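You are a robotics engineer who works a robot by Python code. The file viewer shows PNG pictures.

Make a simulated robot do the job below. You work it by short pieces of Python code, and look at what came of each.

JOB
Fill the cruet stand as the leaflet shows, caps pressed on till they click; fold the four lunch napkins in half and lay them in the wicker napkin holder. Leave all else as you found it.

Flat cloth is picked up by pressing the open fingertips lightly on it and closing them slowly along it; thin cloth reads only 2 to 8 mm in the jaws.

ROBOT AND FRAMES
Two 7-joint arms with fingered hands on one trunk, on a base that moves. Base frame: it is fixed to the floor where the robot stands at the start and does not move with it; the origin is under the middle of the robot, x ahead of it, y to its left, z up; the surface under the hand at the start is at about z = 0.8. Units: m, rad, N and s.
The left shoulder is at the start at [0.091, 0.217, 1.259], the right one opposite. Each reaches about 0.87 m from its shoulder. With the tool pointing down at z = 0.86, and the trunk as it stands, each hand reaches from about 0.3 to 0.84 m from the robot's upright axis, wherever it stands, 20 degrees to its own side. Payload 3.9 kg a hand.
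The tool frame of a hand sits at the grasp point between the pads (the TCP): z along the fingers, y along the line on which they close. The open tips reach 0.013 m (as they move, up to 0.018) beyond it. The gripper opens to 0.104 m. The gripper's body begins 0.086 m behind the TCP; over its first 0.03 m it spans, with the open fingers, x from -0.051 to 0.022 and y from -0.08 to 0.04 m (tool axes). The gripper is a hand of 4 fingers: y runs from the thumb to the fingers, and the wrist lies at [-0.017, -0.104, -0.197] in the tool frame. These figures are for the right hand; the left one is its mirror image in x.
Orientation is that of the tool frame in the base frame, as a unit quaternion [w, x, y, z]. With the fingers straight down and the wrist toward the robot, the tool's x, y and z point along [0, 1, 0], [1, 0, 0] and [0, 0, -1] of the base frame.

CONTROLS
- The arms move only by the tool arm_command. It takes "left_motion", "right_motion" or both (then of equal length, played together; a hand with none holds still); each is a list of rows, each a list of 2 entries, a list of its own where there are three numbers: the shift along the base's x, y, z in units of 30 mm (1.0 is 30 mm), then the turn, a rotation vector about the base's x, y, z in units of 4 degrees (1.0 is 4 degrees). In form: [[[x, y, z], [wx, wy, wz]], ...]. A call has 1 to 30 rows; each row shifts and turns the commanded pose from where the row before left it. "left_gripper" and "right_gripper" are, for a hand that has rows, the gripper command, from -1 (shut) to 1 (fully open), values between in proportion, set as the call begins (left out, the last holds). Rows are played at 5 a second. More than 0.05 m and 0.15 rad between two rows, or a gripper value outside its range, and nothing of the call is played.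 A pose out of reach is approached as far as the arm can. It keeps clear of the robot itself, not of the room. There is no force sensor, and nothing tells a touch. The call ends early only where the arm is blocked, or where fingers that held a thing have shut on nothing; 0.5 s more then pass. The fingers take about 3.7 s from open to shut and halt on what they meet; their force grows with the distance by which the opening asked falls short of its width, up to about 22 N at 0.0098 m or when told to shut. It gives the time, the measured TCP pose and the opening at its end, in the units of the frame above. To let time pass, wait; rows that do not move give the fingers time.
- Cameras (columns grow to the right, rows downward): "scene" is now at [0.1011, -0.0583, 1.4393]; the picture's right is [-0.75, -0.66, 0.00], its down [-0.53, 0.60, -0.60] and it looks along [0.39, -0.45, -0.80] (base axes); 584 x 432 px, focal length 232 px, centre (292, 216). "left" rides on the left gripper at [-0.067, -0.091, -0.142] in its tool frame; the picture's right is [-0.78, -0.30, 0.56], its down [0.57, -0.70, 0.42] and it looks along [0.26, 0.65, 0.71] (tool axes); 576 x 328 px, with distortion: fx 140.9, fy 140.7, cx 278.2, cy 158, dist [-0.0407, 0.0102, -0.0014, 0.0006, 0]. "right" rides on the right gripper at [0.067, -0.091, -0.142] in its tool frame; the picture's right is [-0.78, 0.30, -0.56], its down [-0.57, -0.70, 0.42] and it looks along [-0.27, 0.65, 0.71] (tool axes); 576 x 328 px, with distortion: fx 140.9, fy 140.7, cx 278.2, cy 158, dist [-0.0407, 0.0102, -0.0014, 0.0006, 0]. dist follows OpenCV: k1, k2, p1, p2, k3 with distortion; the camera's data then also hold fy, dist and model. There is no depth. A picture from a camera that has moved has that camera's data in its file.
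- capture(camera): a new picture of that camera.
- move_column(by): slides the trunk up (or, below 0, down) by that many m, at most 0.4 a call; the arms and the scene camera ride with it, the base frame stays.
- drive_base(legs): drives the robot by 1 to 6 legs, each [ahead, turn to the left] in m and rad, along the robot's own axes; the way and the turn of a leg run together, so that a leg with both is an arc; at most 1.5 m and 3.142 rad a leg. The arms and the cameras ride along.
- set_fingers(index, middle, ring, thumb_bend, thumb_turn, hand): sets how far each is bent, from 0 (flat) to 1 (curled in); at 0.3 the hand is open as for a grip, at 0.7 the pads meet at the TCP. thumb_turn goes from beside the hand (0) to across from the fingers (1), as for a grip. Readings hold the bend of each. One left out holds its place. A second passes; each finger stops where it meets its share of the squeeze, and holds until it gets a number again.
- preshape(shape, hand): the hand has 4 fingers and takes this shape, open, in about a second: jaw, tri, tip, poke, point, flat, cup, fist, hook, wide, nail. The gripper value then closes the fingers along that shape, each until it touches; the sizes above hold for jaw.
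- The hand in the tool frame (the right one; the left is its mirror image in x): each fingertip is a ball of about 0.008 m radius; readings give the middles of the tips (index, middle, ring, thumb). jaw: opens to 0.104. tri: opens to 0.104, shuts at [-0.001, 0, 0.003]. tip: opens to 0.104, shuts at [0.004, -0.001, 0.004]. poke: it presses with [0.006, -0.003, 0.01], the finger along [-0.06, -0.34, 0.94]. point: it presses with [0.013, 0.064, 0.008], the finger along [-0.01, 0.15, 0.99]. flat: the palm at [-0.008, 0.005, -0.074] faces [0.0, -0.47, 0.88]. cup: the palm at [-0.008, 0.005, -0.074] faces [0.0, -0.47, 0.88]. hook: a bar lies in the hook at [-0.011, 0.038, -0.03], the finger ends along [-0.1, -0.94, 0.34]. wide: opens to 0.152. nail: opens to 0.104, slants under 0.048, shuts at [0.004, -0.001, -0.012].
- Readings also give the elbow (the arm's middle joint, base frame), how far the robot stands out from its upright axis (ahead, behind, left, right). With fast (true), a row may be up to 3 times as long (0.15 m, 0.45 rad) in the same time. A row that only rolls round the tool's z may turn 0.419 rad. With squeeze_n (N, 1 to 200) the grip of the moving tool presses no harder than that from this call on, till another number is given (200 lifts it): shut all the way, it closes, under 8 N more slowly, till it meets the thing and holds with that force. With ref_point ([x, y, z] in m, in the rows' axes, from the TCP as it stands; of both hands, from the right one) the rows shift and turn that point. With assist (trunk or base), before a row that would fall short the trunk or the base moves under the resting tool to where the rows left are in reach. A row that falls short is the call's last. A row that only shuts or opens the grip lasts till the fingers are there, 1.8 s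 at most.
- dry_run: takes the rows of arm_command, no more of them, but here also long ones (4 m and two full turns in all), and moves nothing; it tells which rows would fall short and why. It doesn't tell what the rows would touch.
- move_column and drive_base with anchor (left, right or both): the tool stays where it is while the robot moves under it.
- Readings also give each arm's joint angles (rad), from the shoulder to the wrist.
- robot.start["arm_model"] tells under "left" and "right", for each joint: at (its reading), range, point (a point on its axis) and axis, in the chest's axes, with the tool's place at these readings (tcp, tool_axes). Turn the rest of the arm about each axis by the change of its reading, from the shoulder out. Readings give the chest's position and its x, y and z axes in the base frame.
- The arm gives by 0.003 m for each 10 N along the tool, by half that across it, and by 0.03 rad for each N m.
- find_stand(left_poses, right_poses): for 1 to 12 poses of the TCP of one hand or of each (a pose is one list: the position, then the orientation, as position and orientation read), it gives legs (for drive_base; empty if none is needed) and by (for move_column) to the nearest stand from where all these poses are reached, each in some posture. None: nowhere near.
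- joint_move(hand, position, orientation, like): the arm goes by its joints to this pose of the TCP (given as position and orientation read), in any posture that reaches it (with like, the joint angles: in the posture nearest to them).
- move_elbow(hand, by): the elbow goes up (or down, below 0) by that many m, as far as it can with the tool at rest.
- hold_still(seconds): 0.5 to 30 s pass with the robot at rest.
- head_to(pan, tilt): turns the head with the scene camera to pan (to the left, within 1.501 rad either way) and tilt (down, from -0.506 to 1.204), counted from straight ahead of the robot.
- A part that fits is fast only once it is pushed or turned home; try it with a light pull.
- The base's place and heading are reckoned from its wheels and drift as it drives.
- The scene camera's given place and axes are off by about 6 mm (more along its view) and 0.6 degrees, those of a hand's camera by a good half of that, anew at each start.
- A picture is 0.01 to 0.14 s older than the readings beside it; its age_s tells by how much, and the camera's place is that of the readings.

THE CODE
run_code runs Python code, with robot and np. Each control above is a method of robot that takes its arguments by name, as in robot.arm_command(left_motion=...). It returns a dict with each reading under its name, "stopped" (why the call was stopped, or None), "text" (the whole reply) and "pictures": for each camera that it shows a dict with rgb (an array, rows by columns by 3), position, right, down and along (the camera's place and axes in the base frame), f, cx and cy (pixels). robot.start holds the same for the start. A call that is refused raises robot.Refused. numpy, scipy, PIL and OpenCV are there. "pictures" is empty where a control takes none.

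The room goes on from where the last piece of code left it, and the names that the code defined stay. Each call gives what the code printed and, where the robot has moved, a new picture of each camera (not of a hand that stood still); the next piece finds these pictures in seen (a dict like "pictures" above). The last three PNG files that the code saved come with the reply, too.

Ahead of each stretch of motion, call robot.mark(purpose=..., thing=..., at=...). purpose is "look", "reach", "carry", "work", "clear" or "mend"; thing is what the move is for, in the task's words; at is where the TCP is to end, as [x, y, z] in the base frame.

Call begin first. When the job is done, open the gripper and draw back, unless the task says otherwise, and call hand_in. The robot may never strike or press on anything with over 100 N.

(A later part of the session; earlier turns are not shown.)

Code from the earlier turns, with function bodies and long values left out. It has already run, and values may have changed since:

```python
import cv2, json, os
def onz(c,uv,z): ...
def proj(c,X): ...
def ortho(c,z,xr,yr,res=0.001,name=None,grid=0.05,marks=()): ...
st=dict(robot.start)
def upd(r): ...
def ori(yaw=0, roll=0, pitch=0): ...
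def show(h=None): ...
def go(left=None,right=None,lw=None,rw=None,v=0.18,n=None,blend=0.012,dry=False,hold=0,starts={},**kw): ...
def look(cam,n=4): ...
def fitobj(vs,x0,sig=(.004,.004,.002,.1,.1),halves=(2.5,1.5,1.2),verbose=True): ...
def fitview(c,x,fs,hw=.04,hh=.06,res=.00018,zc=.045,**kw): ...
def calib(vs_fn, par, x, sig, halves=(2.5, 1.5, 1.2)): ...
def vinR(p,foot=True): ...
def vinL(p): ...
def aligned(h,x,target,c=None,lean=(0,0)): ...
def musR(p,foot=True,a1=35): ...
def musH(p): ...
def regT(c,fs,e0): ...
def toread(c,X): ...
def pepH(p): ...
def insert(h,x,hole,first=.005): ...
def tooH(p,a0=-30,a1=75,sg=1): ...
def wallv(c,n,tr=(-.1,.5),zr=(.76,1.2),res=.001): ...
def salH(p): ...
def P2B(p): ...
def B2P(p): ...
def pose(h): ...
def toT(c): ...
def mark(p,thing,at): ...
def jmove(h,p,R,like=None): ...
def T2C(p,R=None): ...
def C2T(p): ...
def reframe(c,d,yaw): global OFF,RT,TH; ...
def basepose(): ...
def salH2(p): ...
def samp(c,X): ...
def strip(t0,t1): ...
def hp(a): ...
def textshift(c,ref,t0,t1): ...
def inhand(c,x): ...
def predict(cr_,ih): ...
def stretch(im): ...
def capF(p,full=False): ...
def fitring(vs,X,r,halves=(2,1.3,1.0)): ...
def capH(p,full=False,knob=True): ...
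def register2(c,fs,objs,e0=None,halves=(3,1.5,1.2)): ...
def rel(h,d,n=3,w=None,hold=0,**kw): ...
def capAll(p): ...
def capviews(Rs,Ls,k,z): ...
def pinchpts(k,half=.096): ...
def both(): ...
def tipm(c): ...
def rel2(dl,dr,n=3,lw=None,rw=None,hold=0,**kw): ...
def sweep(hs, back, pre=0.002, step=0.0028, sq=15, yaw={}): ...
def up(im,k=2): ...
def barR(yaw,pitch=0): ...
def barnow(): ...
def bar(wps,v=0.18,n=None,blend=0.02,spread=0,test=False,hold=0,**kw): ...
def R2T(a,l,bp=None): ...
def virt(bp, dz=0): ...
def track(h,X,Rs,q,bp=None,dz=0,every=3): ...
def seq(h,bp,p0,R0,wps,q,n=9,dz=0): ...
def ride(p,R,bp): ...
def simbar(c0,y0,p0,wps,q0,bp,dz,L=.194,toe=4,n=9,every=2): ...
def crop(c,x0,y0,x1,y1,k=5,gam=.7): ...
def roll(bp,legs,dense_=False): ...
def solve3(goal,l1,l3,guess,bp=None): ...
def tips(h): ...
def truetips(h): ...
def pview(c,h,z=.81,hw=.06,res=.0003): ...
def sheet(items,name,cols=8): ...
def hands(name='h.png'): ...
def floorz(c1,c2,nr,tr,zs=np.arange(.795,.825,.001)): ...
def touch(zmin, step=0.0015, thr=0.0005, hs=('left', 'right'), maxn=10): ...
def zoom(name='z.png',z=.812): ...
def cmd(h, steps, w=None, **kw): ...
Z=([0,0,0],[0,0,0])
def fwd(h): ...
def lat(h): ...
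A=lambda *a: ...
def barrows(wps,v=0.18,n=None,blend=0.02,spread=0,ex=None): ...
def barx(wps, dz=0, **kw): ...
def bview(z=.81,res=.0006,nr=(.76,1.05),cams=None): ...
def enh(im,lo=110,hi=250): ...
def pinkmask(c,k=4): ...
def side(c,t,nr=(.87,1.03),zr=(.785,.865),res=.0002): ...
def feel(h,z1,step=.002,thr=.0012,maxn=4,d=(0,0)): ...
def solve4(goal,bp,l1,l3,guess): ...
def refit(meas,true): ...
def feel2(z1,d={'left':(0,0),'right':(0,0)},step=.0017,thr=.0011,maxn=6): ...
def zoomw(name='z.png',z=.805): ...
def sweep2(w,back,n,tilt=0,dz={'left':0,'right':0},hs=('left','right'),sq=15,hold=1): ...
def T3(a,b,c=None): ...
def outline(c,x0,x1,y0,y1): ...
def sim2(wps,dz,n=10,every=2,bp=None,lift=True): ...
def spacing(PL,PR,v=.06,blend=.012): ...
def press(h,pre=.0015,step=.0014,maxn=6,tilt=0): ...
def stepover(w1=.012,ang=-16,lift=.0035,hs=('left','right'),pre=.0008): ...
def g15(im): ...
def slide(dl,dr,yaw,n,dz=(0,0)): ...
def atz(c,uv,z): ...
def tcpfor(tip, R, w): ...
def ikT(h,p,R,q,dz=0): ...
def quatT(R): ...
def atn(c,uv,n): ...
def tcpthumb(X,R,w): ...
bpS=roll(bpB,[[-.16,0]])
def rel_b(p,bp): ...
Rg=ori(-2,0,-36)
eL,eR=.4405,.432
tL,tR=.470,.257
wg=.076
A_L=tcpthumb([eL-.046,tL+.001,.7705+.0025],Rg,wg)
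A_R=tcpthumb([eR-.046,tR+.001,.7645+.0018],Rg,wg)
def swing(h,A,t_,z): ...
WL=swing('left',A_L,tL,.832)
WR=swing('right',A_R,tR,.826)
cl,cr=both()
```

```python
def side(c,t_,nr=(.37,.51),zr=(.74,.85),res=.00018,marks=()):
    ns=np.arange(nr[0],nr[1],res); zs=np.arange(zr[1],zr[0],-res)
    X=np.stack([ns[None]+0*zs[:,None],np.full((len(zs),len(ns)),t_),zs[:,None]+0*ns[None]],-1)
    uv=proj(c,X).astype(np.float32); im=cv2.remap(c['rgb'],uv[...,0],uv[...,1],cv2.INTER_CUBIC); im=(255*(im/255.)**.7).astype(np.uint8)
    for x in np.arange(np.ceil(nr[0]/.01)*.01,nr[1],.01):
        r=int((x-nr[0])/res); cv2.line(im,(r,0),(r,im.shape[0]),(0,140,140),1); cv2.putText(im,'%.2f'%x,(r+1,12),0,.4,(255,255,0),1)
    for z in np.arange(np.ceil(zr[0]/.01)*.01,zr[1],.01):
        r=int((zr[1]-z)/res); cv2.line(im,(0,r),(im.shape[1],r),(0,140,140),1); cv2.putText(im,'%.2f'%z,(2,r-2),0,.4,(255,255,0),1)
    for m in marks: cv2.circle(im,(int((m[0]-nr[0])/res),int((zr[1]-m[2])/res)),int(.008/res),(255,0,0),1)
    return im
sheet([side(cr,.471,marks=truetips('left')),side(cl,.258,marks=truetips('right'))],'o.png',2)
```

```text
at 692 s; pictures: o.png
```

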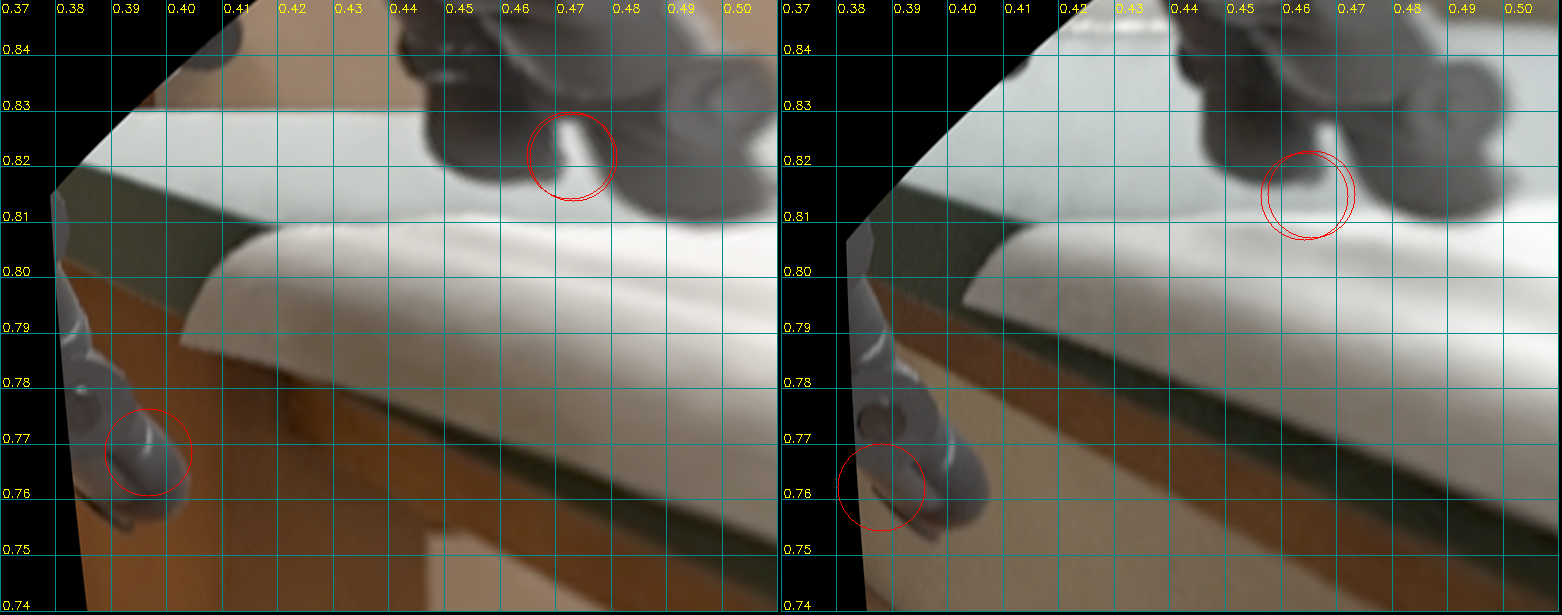

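```python
pl,pr=pose('left')[0],pose('right')[0]
mark('reach','white napkin',(pl+pr)/2+[.026,0,.029])
go(left=[(pl+[.031,0,0],Rg),(pl+[.028,0,.012],Rg),(pl+[.0275,0,.0287],Rg)],right=[(pr+[.029,0,.002],Rg),(pr+[.027,0,.014],Rg),(pr+[.0255,0,.0288],Rg)],v=.035,blend=.003,hold=1)
for h in('left','right'): print(truetips(h).round(4).tolist())
cl,cr=both(); hands('h.png')
sheet([side(cr,.471,nr=(.39,.53),zr=(.76,.87),marks=truetips('left')),side(cl,.258,nr=(.39,.53),zr=(.76,.87),marks=truetips('right'))],'o.png',2)
```

```text
left t 695.0 pos [0.454  0.4705 0.8266] rot [ -0.7 -36.1  -1.9] w 0.074 q [0.24, 0.92, -1.28, 1.63, -1.25, -0.79, 2.28]
right t 695.0 pos [0.4432 0.2572 0.8207] rot [ -0.6 -36.3  -1.9] w 0.074 q [0.31, 0.58, -1.54, 1.6, -0.9, -1.51, 2.1]
[[0.5001, 0.4578, 0.8509], [0.5006, 0.4793, 0.8506], [0.4245, 0.4718, 0.7967]]
[[0.49, 0.2667, 0.8445], [0.489, 0.2453, 0.8441], [0.4137, 0.2579, 0.7903]]
at 695 s; pictures: scene, right, left, h.png, o.png
```

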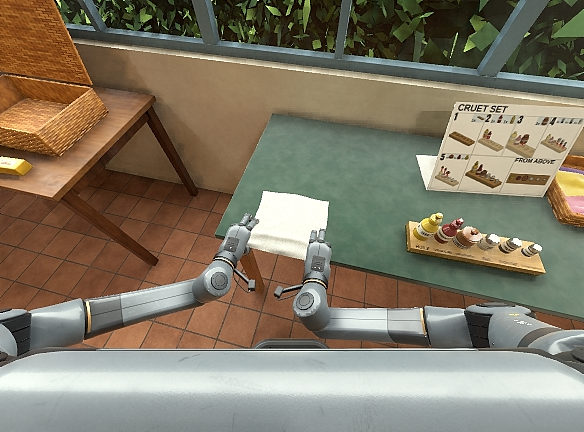

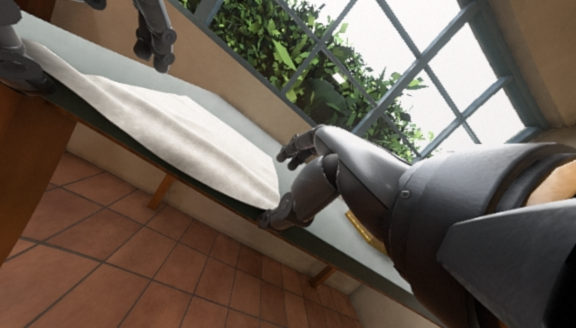

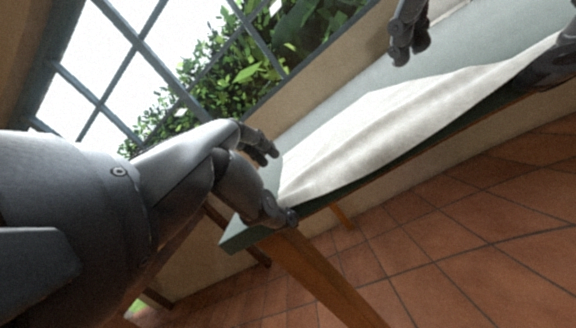

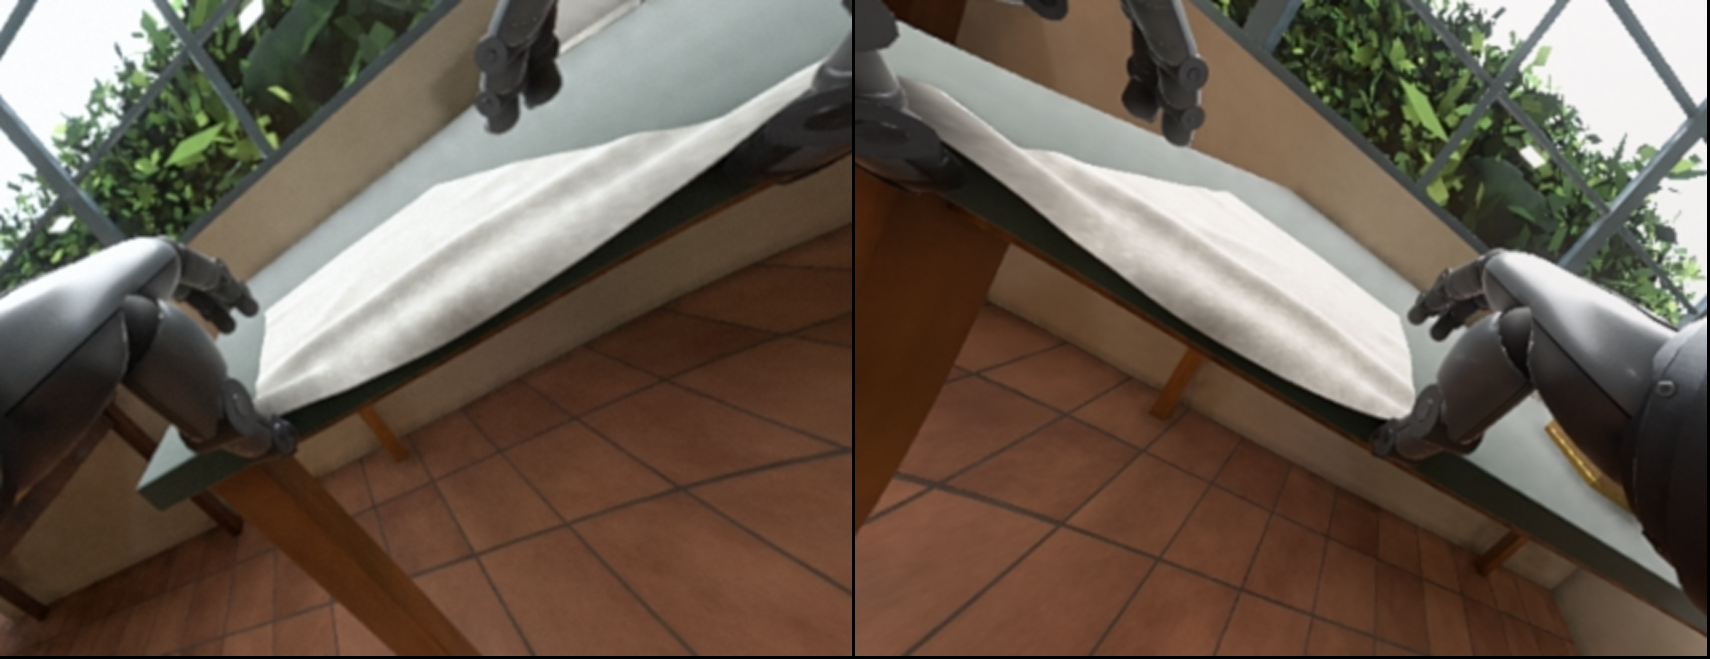

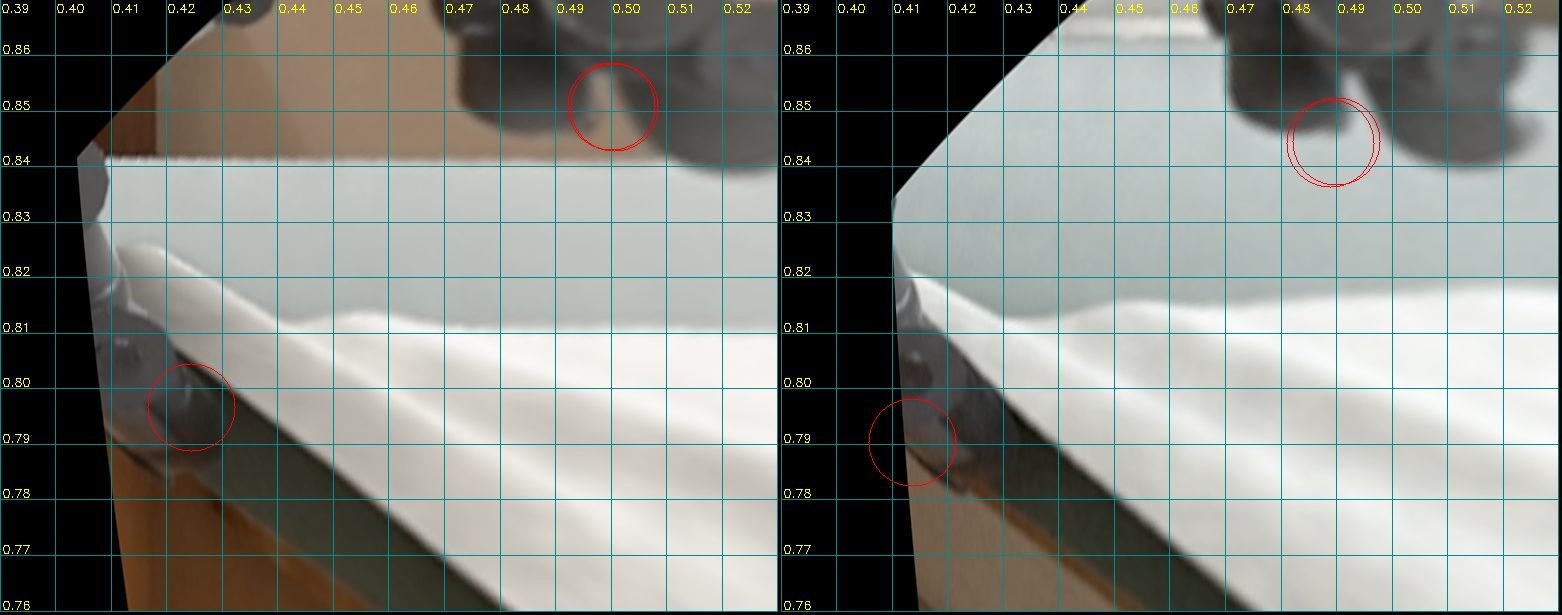

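```python
GL=np.array([.426,.4705,.812]); GR=np.array([.4158,.2572,.806])
mark('reach','white napkin',(GL+GR)/2)
a={}
for h,G in(('left',GL),('right',GR)): a.update(cmd(h,[((G-pose(h)[0])/12,[0,0,0])]*12+[Z]*3,0.0))
r=upd(robot.arm_command(**a,squeeze_n=22)); print(r['stopped'],a['left_gripper']); show()
for h in('left','right'): print(truetips(h).round(4).tolist(),st[h+'_fingertips'])
cl,cr=both(); hands('h.png')
sheet([crop(cl,400,0,540,100,6,1.0),crop(cr,30,0,170,100,6,1.0)],'z2.png',2)
```

```text
None -1.0
left t 698.5 pos [0.4273 0.4695 0.8155] rot [ -0.8 -36.5  -2. ] w 0.0 q [0.21, 0.94, -1.32, 1.63, -1.31, -0.84, 2.33]
right t 698.5 pos [0.4163 0.2572 0.809 ] rot [ -0.6 -36.6  -2. ] w 0.0 q [0.28, 0.56, -1.59, 1.57, -0.94, -1.56, 2.14]
[[0.4394, 0.4622, 0.8145], [0.4361, 0.4808, 0.8128], [0.4276, 0.4694, 0.808]] [[-0.0069, 0.0037, 0.004], [0.0116, -0.0004, 0.003], [0.0303, -0.0068, -0.056], [-0.0001, -0.0098, 0.0021]]
[[0.4279, 0.2645, 0.8069], [0.4303, 0.2462, 0.8083], [0.4161, 0.2563, 0.8011]] [[0.0077, 0.0022, 0.0043], [-0.0105, 0.0055, 0.005], [-0.0299, -0.0077, -0.0556], [-0.0009, -0.0105, 0.0021]]
at 699 s; pictures: scene, right, left, h.png, z2.png
```

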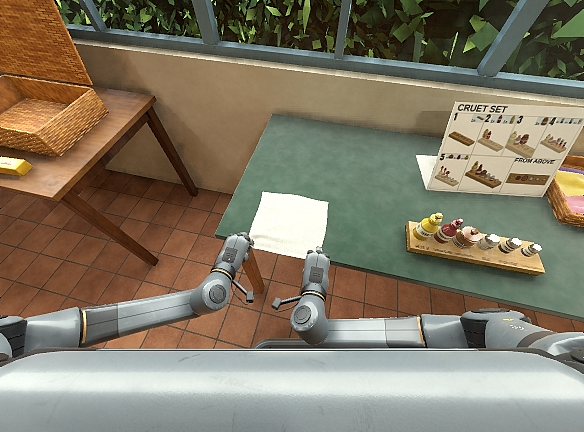

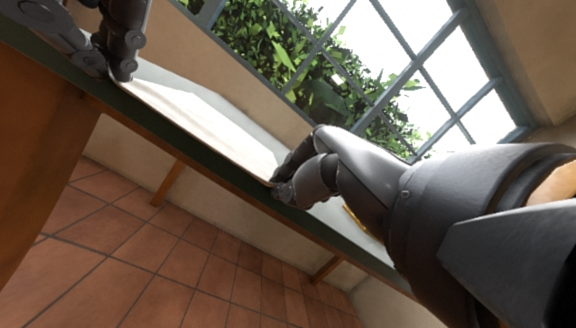

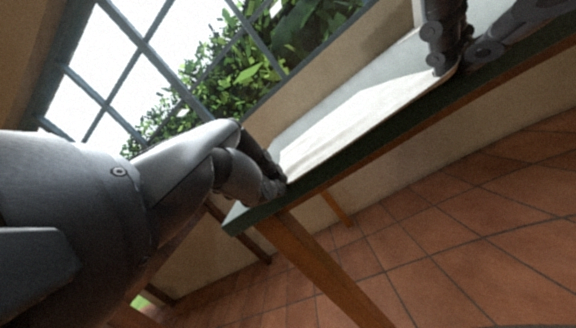

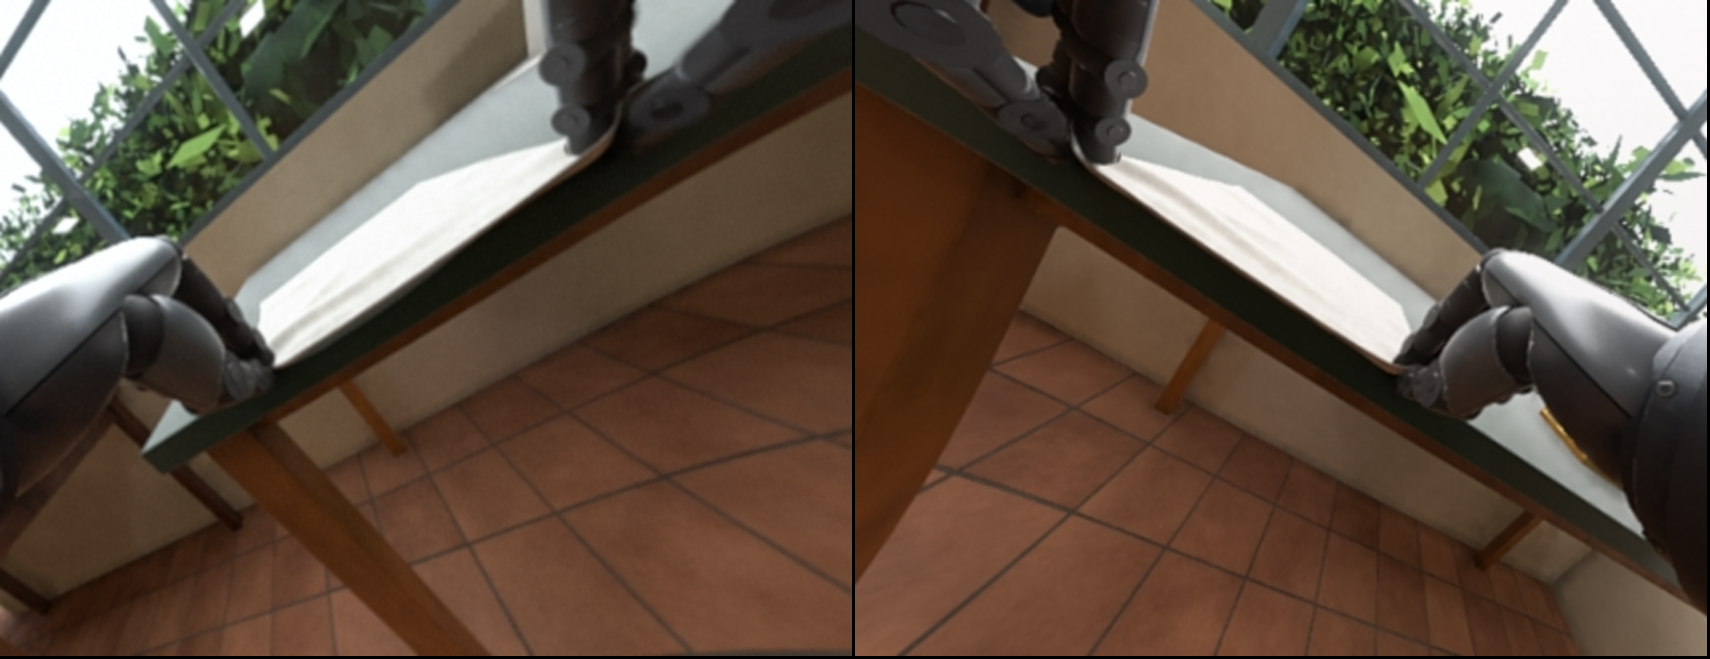

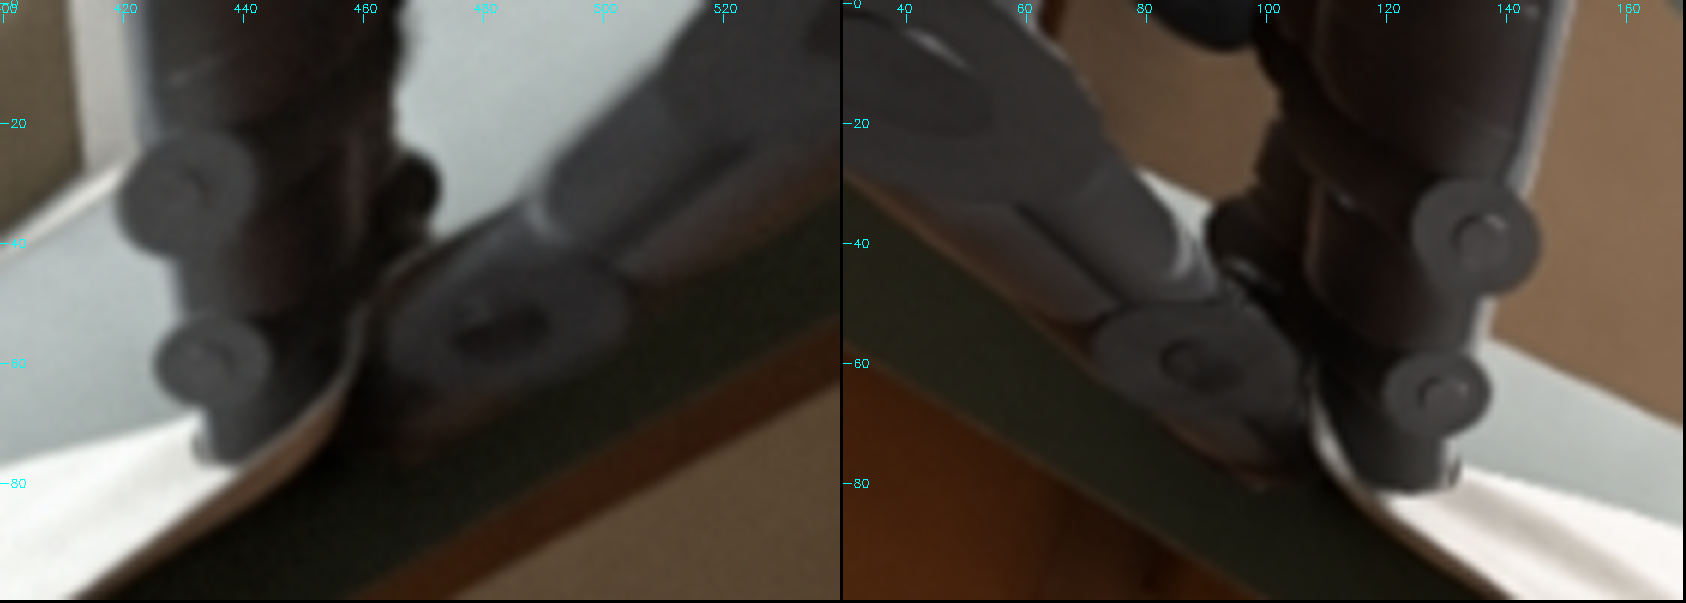

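```python
mark('carry','white napkin',[.43,.363,.865])
rel2([.008,0,.053],[.008,0,.053],n=5,hold=1); show()
print(barnow())
for h in('left','right'): print(st[h+'_fingertips'])
cl,cr=both(); hands('h.png')
sheet([crop(cl,400,0,540,100,6,1.0),crop(cr,30,0,170,100,6,1.0)],'z2.png',2)
```

```text
left t 700.9 pos [0.4344 0.4697 0.8658] rot [ -0.4 -35.9  -2.1] w 0.0 q [0.21, 1.03, -1.28, 1.82, -1.18, -0.84, 2.17]
right t 700.9 pos [0.4239 0.2571 0.8597] rot [ -0.6 -36.3  -1.9] w 0.0 q [0.29, 0.63, -1.54, 1.76, -0.92, -1.58, 2.01]
(array([0.42913725, 0.36339762, 0.86275   ]), np.float64(-2.847715172292665), np.float64(-36.08772875958027), np.float64(0.21287371843419284))
[[-0.0073, 0.003, 0.0045], [0.0111, -0.001, 0.0037], [0.0303, -0.0051, -0.0646], [0.0008, -0.0078, 0.0035]]
[[0.0073, 0.0019, 0.0039], [-0.0108, 0.0019, 0.0034], [-0.0298, -0.005, -0.0632], [-0.0024, -0.0083, 0.0013]]
at 701 s; pictures: scene, right, left, h.png, z2.png
```

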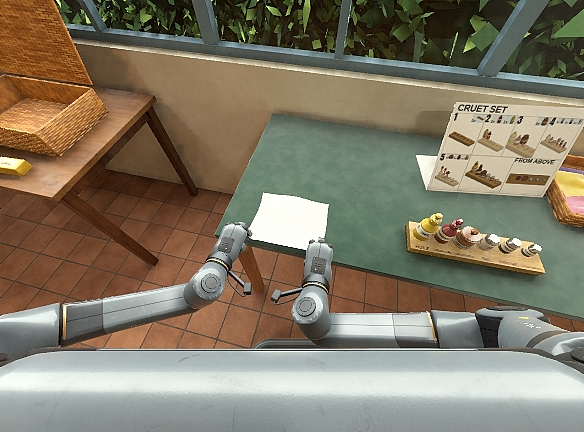

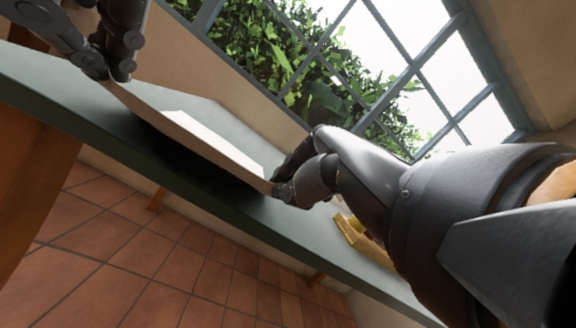

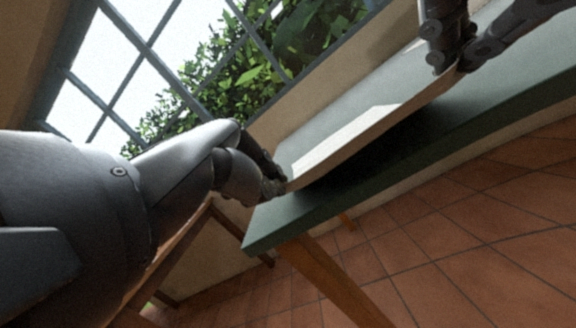

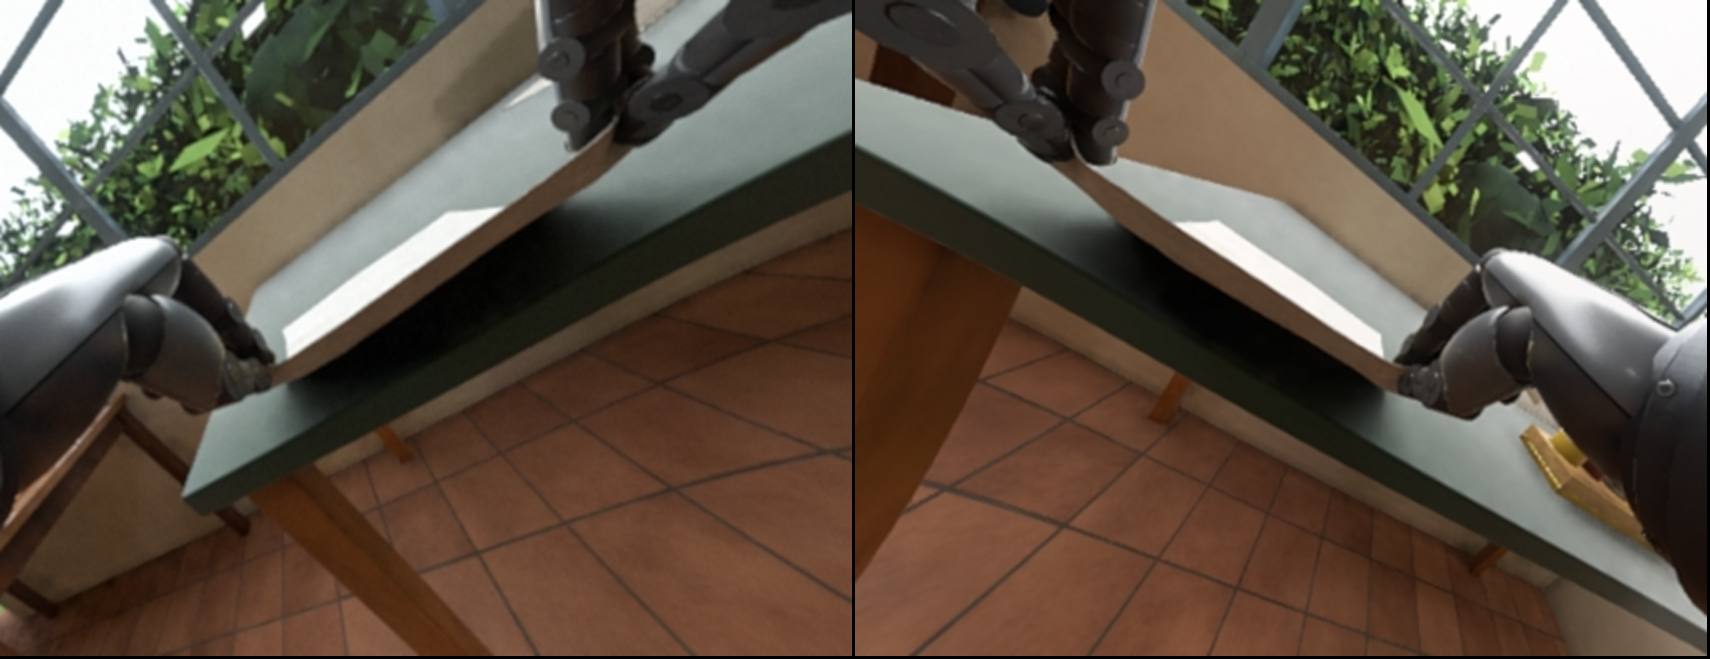

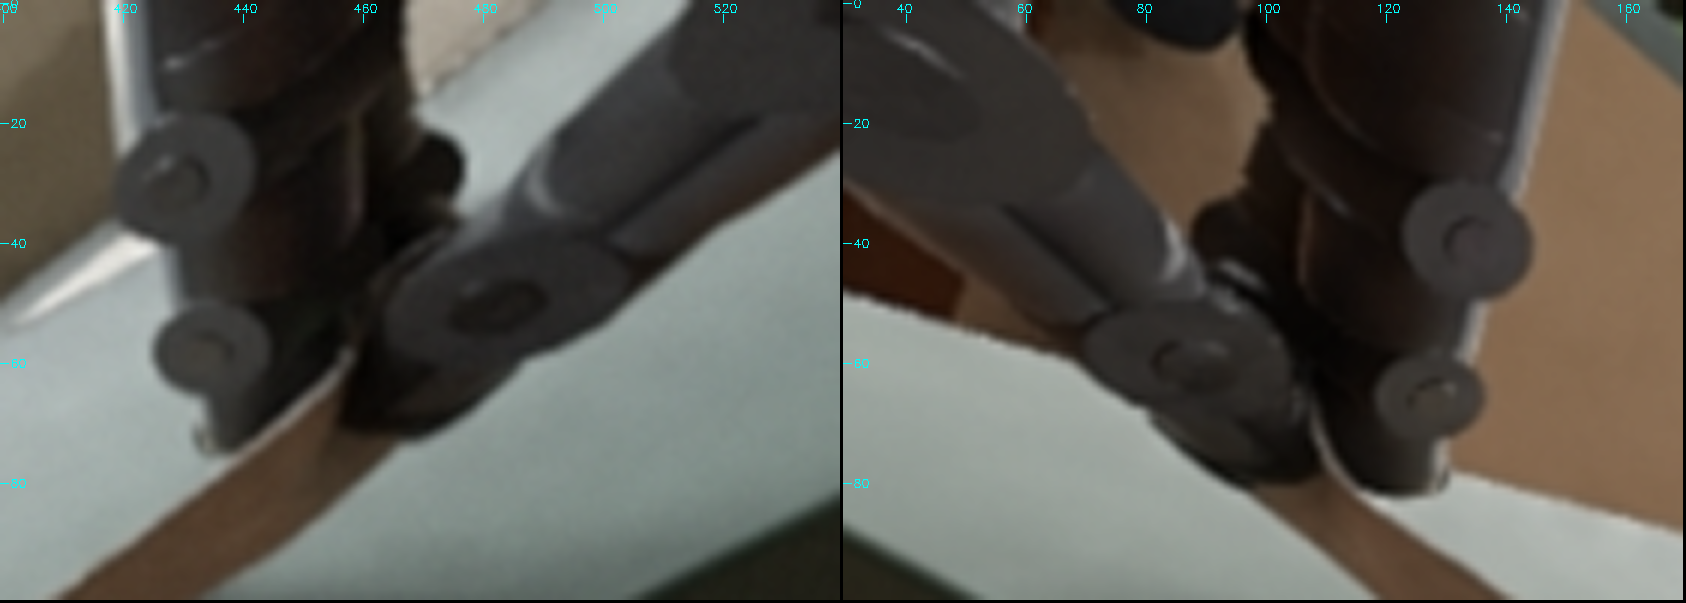

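```python
bp=basepose(); C=np.r_[R2T(.59,-.115),1.222]; hd=np.degrees(bp[2])
mark('carry','white napkin',C)
r=upd(robot.move_column(by=.095)); print(r['stopped'],barnow())
bar([([.54,.35,1.05],0,-26),(C,hd+17,-16)],v=.12,blend=.04)
cs=look('scene'); cl,cr=both(); hands('h.png'); print(st['chest position'])
```

```text
None (array([0.42951294, 0.36329106, 0.9569    ]), np.float64(-2.933001842280906), np.float64(-36.05716728789348), np.float64(0.21224664897236895))
left t 706.9 pos [0.5607 0.3458 1.2251] rot [  4.2 -15.2  28.2] w 0.0 q [0.95, 0.41, -1.05, 1.94, 0.11, -1.93, 1.5]
right t 706.9 pos [0.6583 0.1579 1.2202] rot [  4.4 -15.9  28.8] w 0.0 q [0.89, 1.48, -1.07, 2.12, 0.73, -0.64, 1.0]
bar (array([0.60950823, 0.2518557 , 1.22265   ]), np.float64(27.436807999224495), np.float64(-15.94771891418363), np.float64(0.21174404359981425))
[0.1132, 0.2271, 1.4017]
at 708 s; pictures: scene, right, left, h.png
```

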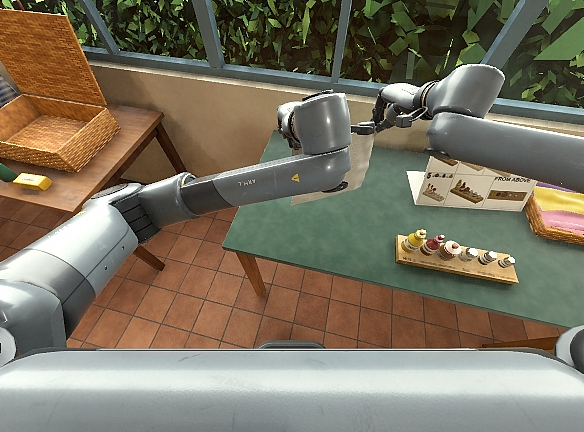

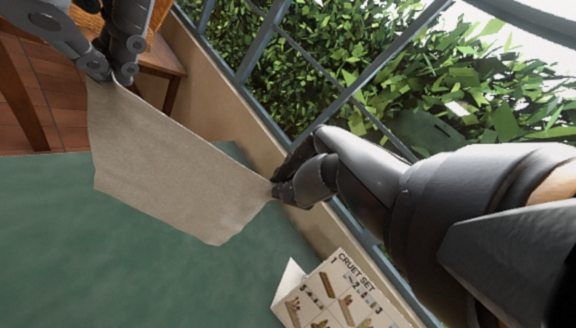

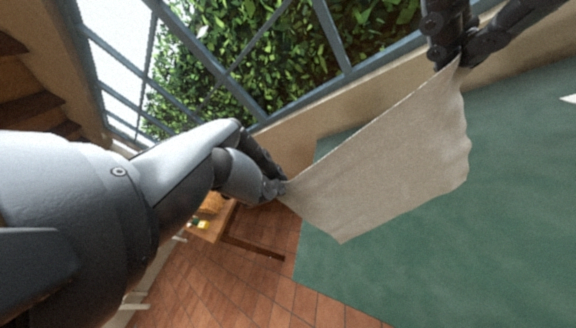

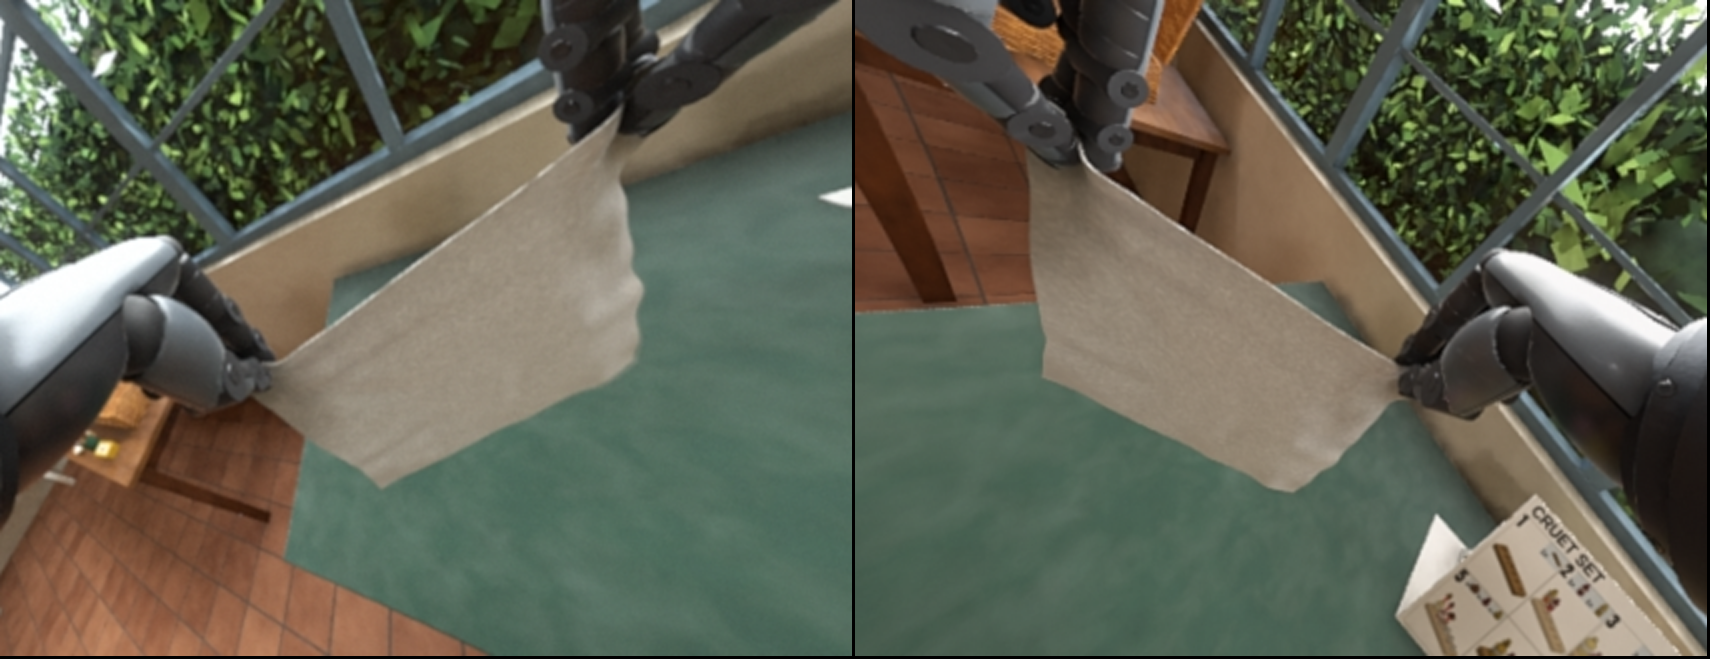

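```python
sheet([ortho(cs,.803,(.36,1.06),(-.95,.62),.001,grid=.05)],'o.png',1)
bp0=basepose()
for l1 in(.12,.17):
    legs=solve4(bpS,bp0,l1,.18,[-1.5,.3,1.0]); print(legs)
    D=roll(bp0,legs,True)
    rl,rr=rel_b(pose('left')[0],bp0),rel_b(pose('right')[0],bp0); er=rel_b(B2P(st['right_elbow']),bp0); el=rel_b(B2P(st['left_elbow']),bp0)
    for b in D[::5]: print(b.round(2),'L',R2T(*rl,b).round(2),'R',R2T(*rr,b).round(2),'eR',R2T(*er,b).round(2),'eL',R2T(*el,b).round(2),'legs',np.hypot(*(b[:2]-[.47,.53])).round(2),np.hypot(*(b[:2]-[.44,-.85])).round(2))
print(st['stands out'],st['left_elbow'],st['right_elbow'])
```

```text
[[0.12, -1.8304352656910539], [0.4099717576868912, 0.0], [0.18, 1.2910102216988082]]
[0.01 0.25 0.19] L [0.56 0.35] R [0.66 0.16] eR [ 0.3  -0.19] eL [0.28 0.58] legs 0.54 1.18
[ 0.04  0.25 -0.27] L [0.57 0.09] R [ 0.58 -0.12] eR [ 0.1  -0.27] eL [0.43 0.43] legs 0.51 1.17
[ 0.06  0.24 -0.72] L [ 0.47 -0.14] R [ 0.39 -0.33] eR [-0.11 -0.26] eL [0.49 0.22] legs 0.5 1.15
[ 0.08  0.21 -1.18] L [ 0.28 -0.31] R [ 0.12 -0.44] eR [-0.3  -0.15] eL [0.46 0.01] legs 0.5 1.12
[ 0.09  0.18 -1.64] L [ 0.03 -0.37] R [-0.17 -0.42] eR [-0.42  0.02] eL [ 0.33 -0.16] legs 0.52 1.09
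[ 0.08  0.08 -1.64] L [ 0.03 -0.48] R [-0.18 -0.52] eR [-0.42 -0.08] eL [ 0.33 -0.26] legs 0.59 1.0
[ 0.07 -0.02 -1.64] L [ 0.02 -0.58] R [-0.19 -0.62] eR [-0.43 -0.18] eL [ 0.32 -0.37] legs 0.68 0.91
[ 0.07 -0.12 -1.64] L [ 0.01 -0.68] R [-0.19 -0.73] eR [-0.44 -0.29] eL [ 0.31 -0.47] legs 0.77 0.82
[ 0.06 -0.22 -1.64] L [ 0.01 -0.78] R [-0.2  -0.83] eR [-0.44 -0.39] eL [ 0.31 -0.57] legs 0.86 0.73
[ 0.06 -0.27 -1.32] L [ 0.19 -0.81] R [ 0.01 -0.92] eR [-0.36 -0.58] eL [ 0.41 -0.52] legs 0.9 0.69
[ 0.08 -0.31 -0.99] L [ 0.37 -0.79] R [ 0.24 -0.95] eR [-0.22 -0.74] eL [ 0.49 -0.44] legs 0.93 0.65
[ 0.11 -0.34 -0.67] L [ 0.54 -0.7 ] R [ 0.46 -0.9 ] eR [-0.04 -0.85] eL [ 0.54 -0.34] legs 0.94 0.6
[ 0.15 -0.37 -0.35] L [ 0.67 -0.57] R [ 0.66 -0.78] eR [ 0.17 -0.89] eL [ 0.55 -0.22] legs 0.95 0.57
[[0.17, -1.8961533507702921], [0.37939194830112716, 0.0], [0.18, 1.3567283067781108]]
[0.01 0.25 0.19] L [0.56 0.35] R [0.66 0.16] eR [ 0.3  -0.19] eL [0.28 0.58] legs 0.54 1.18
[ 0.05  0.25 -0.28] L [0.58 0.08] R [ 0.59 -0.13] eR [ 0.1  -0.27] eL [0.44 0.42] legs 0.5 1.17
[ 0.09  0.23 -0.76] L [ 0.48 -0.16] R [ 0.39 -0.35] eR [-0.11 -0.26] eL [0.51 0.2 ] legs 0.49 1.14
[ 0.11  0.2  -1.23] L [ 0.28 -0.34] R [ 0.11 -0.46] eR [-0.29 -0.15] eL [ 0.48 -0.03] legs 0.49 1.1
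[ 0.11  0.15 -1.71] L [ 0.03 -0.4 ] R [-0.18 -0.43] eR [-0.4   0.02] eL [ 0.34 -0.21] legs 0.52 1.05
[ 0.1   0.06 -1.71] L [ 0.01 -0.49] R [-0.2  -0.53] eR [-0.41 -0.07] eL [ 0.33 -0.3 ] legs 0.6 0.97
[ 0.09 -0.03 -1.71] L [ 0.   -0.59] R [-0.21 -0.62] eR [-0.42 -0.16] eL [ 0.31 -0.4 ] legs 0.68 0.89
[ 0.08 -0.13 -1.71] L [-0.01 -0.68] R [-0.22 -0.71] eR [-0.44 -0.26] eL [ 0.3  -0.49] legs 0.77 0.81
[ 0.06 -0.22 -1.71] L [-0.03 -0.78] R [-0.23 -0.81] eR [-0.45 -0.35] eL [ 0.29 -0.59] legs 0.86 0.73
[ 0.07 -0.27 -1.37] L [ 0.17 -0.82] R [-0.02 -0.92] eR [-0.37 -0.56] eL [ 0.4  -0.53] legs 0.89 0.69
[ 0.08 -0.31 -1.03] L [ 0.36 -0.8 ] R [ 0.22 -0.95] eR [-0.24 -0.73] eL [ 0.48 -0.45] legs 0.92 0.65
[ 0.11 -0.34 -0.69] L [ 0.53 -0.71] R [ 0.45 -0.9 ] eR [-0.05 -0.85] eL [ 0.54 -0.34] legs 0.94 0.6
[ 0.15 -0.37 -0.35] L [ 0.67 -0.57] R [ 0.66 -0.78] eR [ 0.17 -0.89] eL [ 0.55 -0.22] legs 0.95 0.57
[0.66, 0.24, 0.33, 0.56] [0.4978, 0.418, 1.262] [0.1981, -0.293, 1.4149]
at 708 s; pictures: o.png
```

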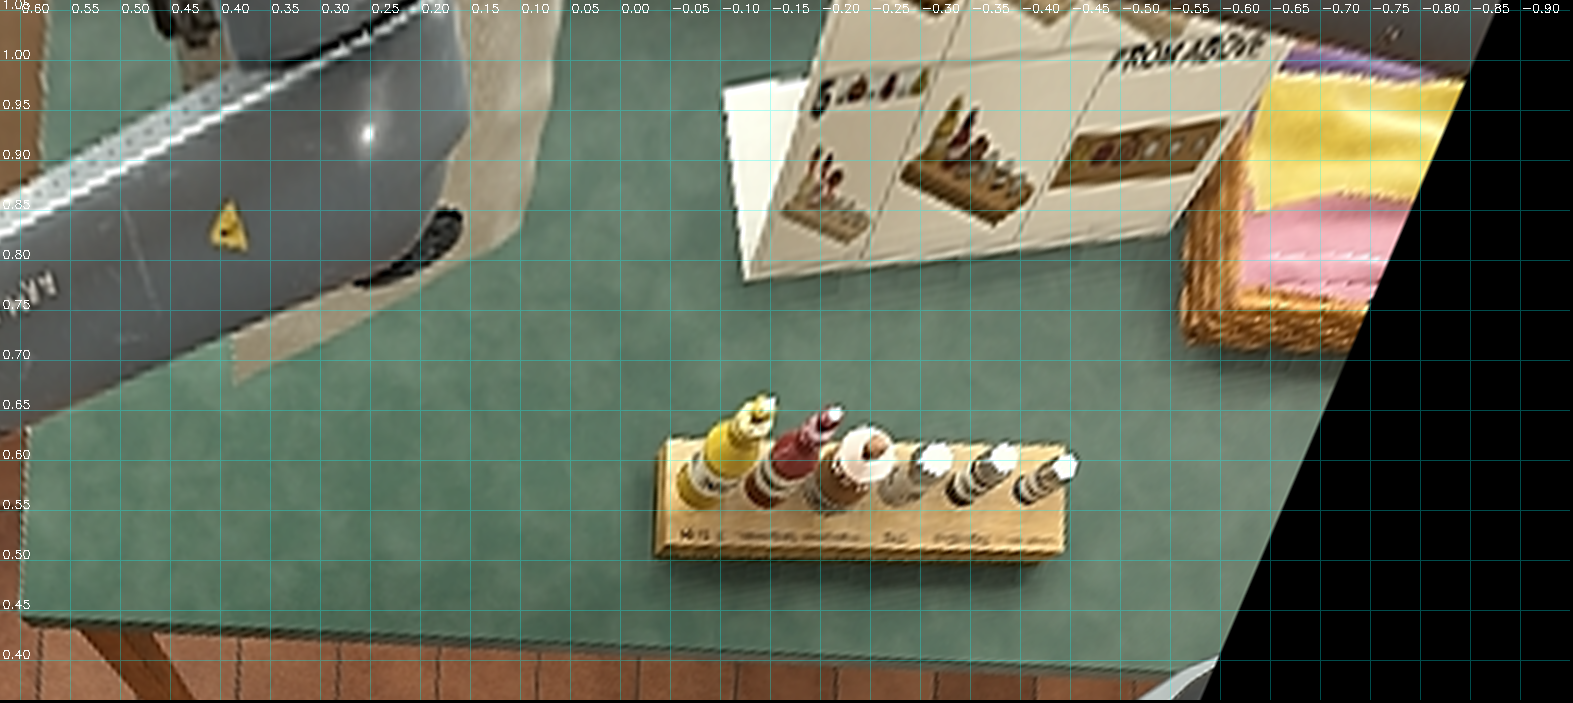

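```python
legs=solve4(bpS,basepose(),.15,.18,[-1.8,.4,1.3])
mark('carry','white napkin',[.665,-.675,1.222])
r=upd(robot.drive_base(legs=legs)); print(r['stopped'],basepose()); show(); print(barnow())
cs=look('scene'); cl,cr=both(); hands('h.png')
sheet([ortho(c,.803,(.36,1.06),(-.98,-.0),.0012,grid=.05) for c in(cs,cl)],'o.png',2)
```

```text
None [ 0.15911317 -0.36781496 -0.34264081]
left t 718.2 pos [ 0.6862 -0.5661  1.2248] rot [  0.  -15.8  -1.6] w 0.0 q [0.96, 0.42, -1.06, 1.94, 0.13, -1.94, 1.52]
right t 718.2 pos [ 0.6757 -0.7774  1.2197] rot [  0.1 -16.3  -1.7] w 0.0 q [0.89, 1.48, -1.07, 2.12, 0.73, -0.64, 1.0]
(array([ 0.68093548, -0.67172908,  1.22225   ]), np.float64(-2.861268812016263), np.float64(-16.011245680525263), np.float64(0.21164049706991356))
at 719 s; pictures: scene, right, left, h.png, o.png
```

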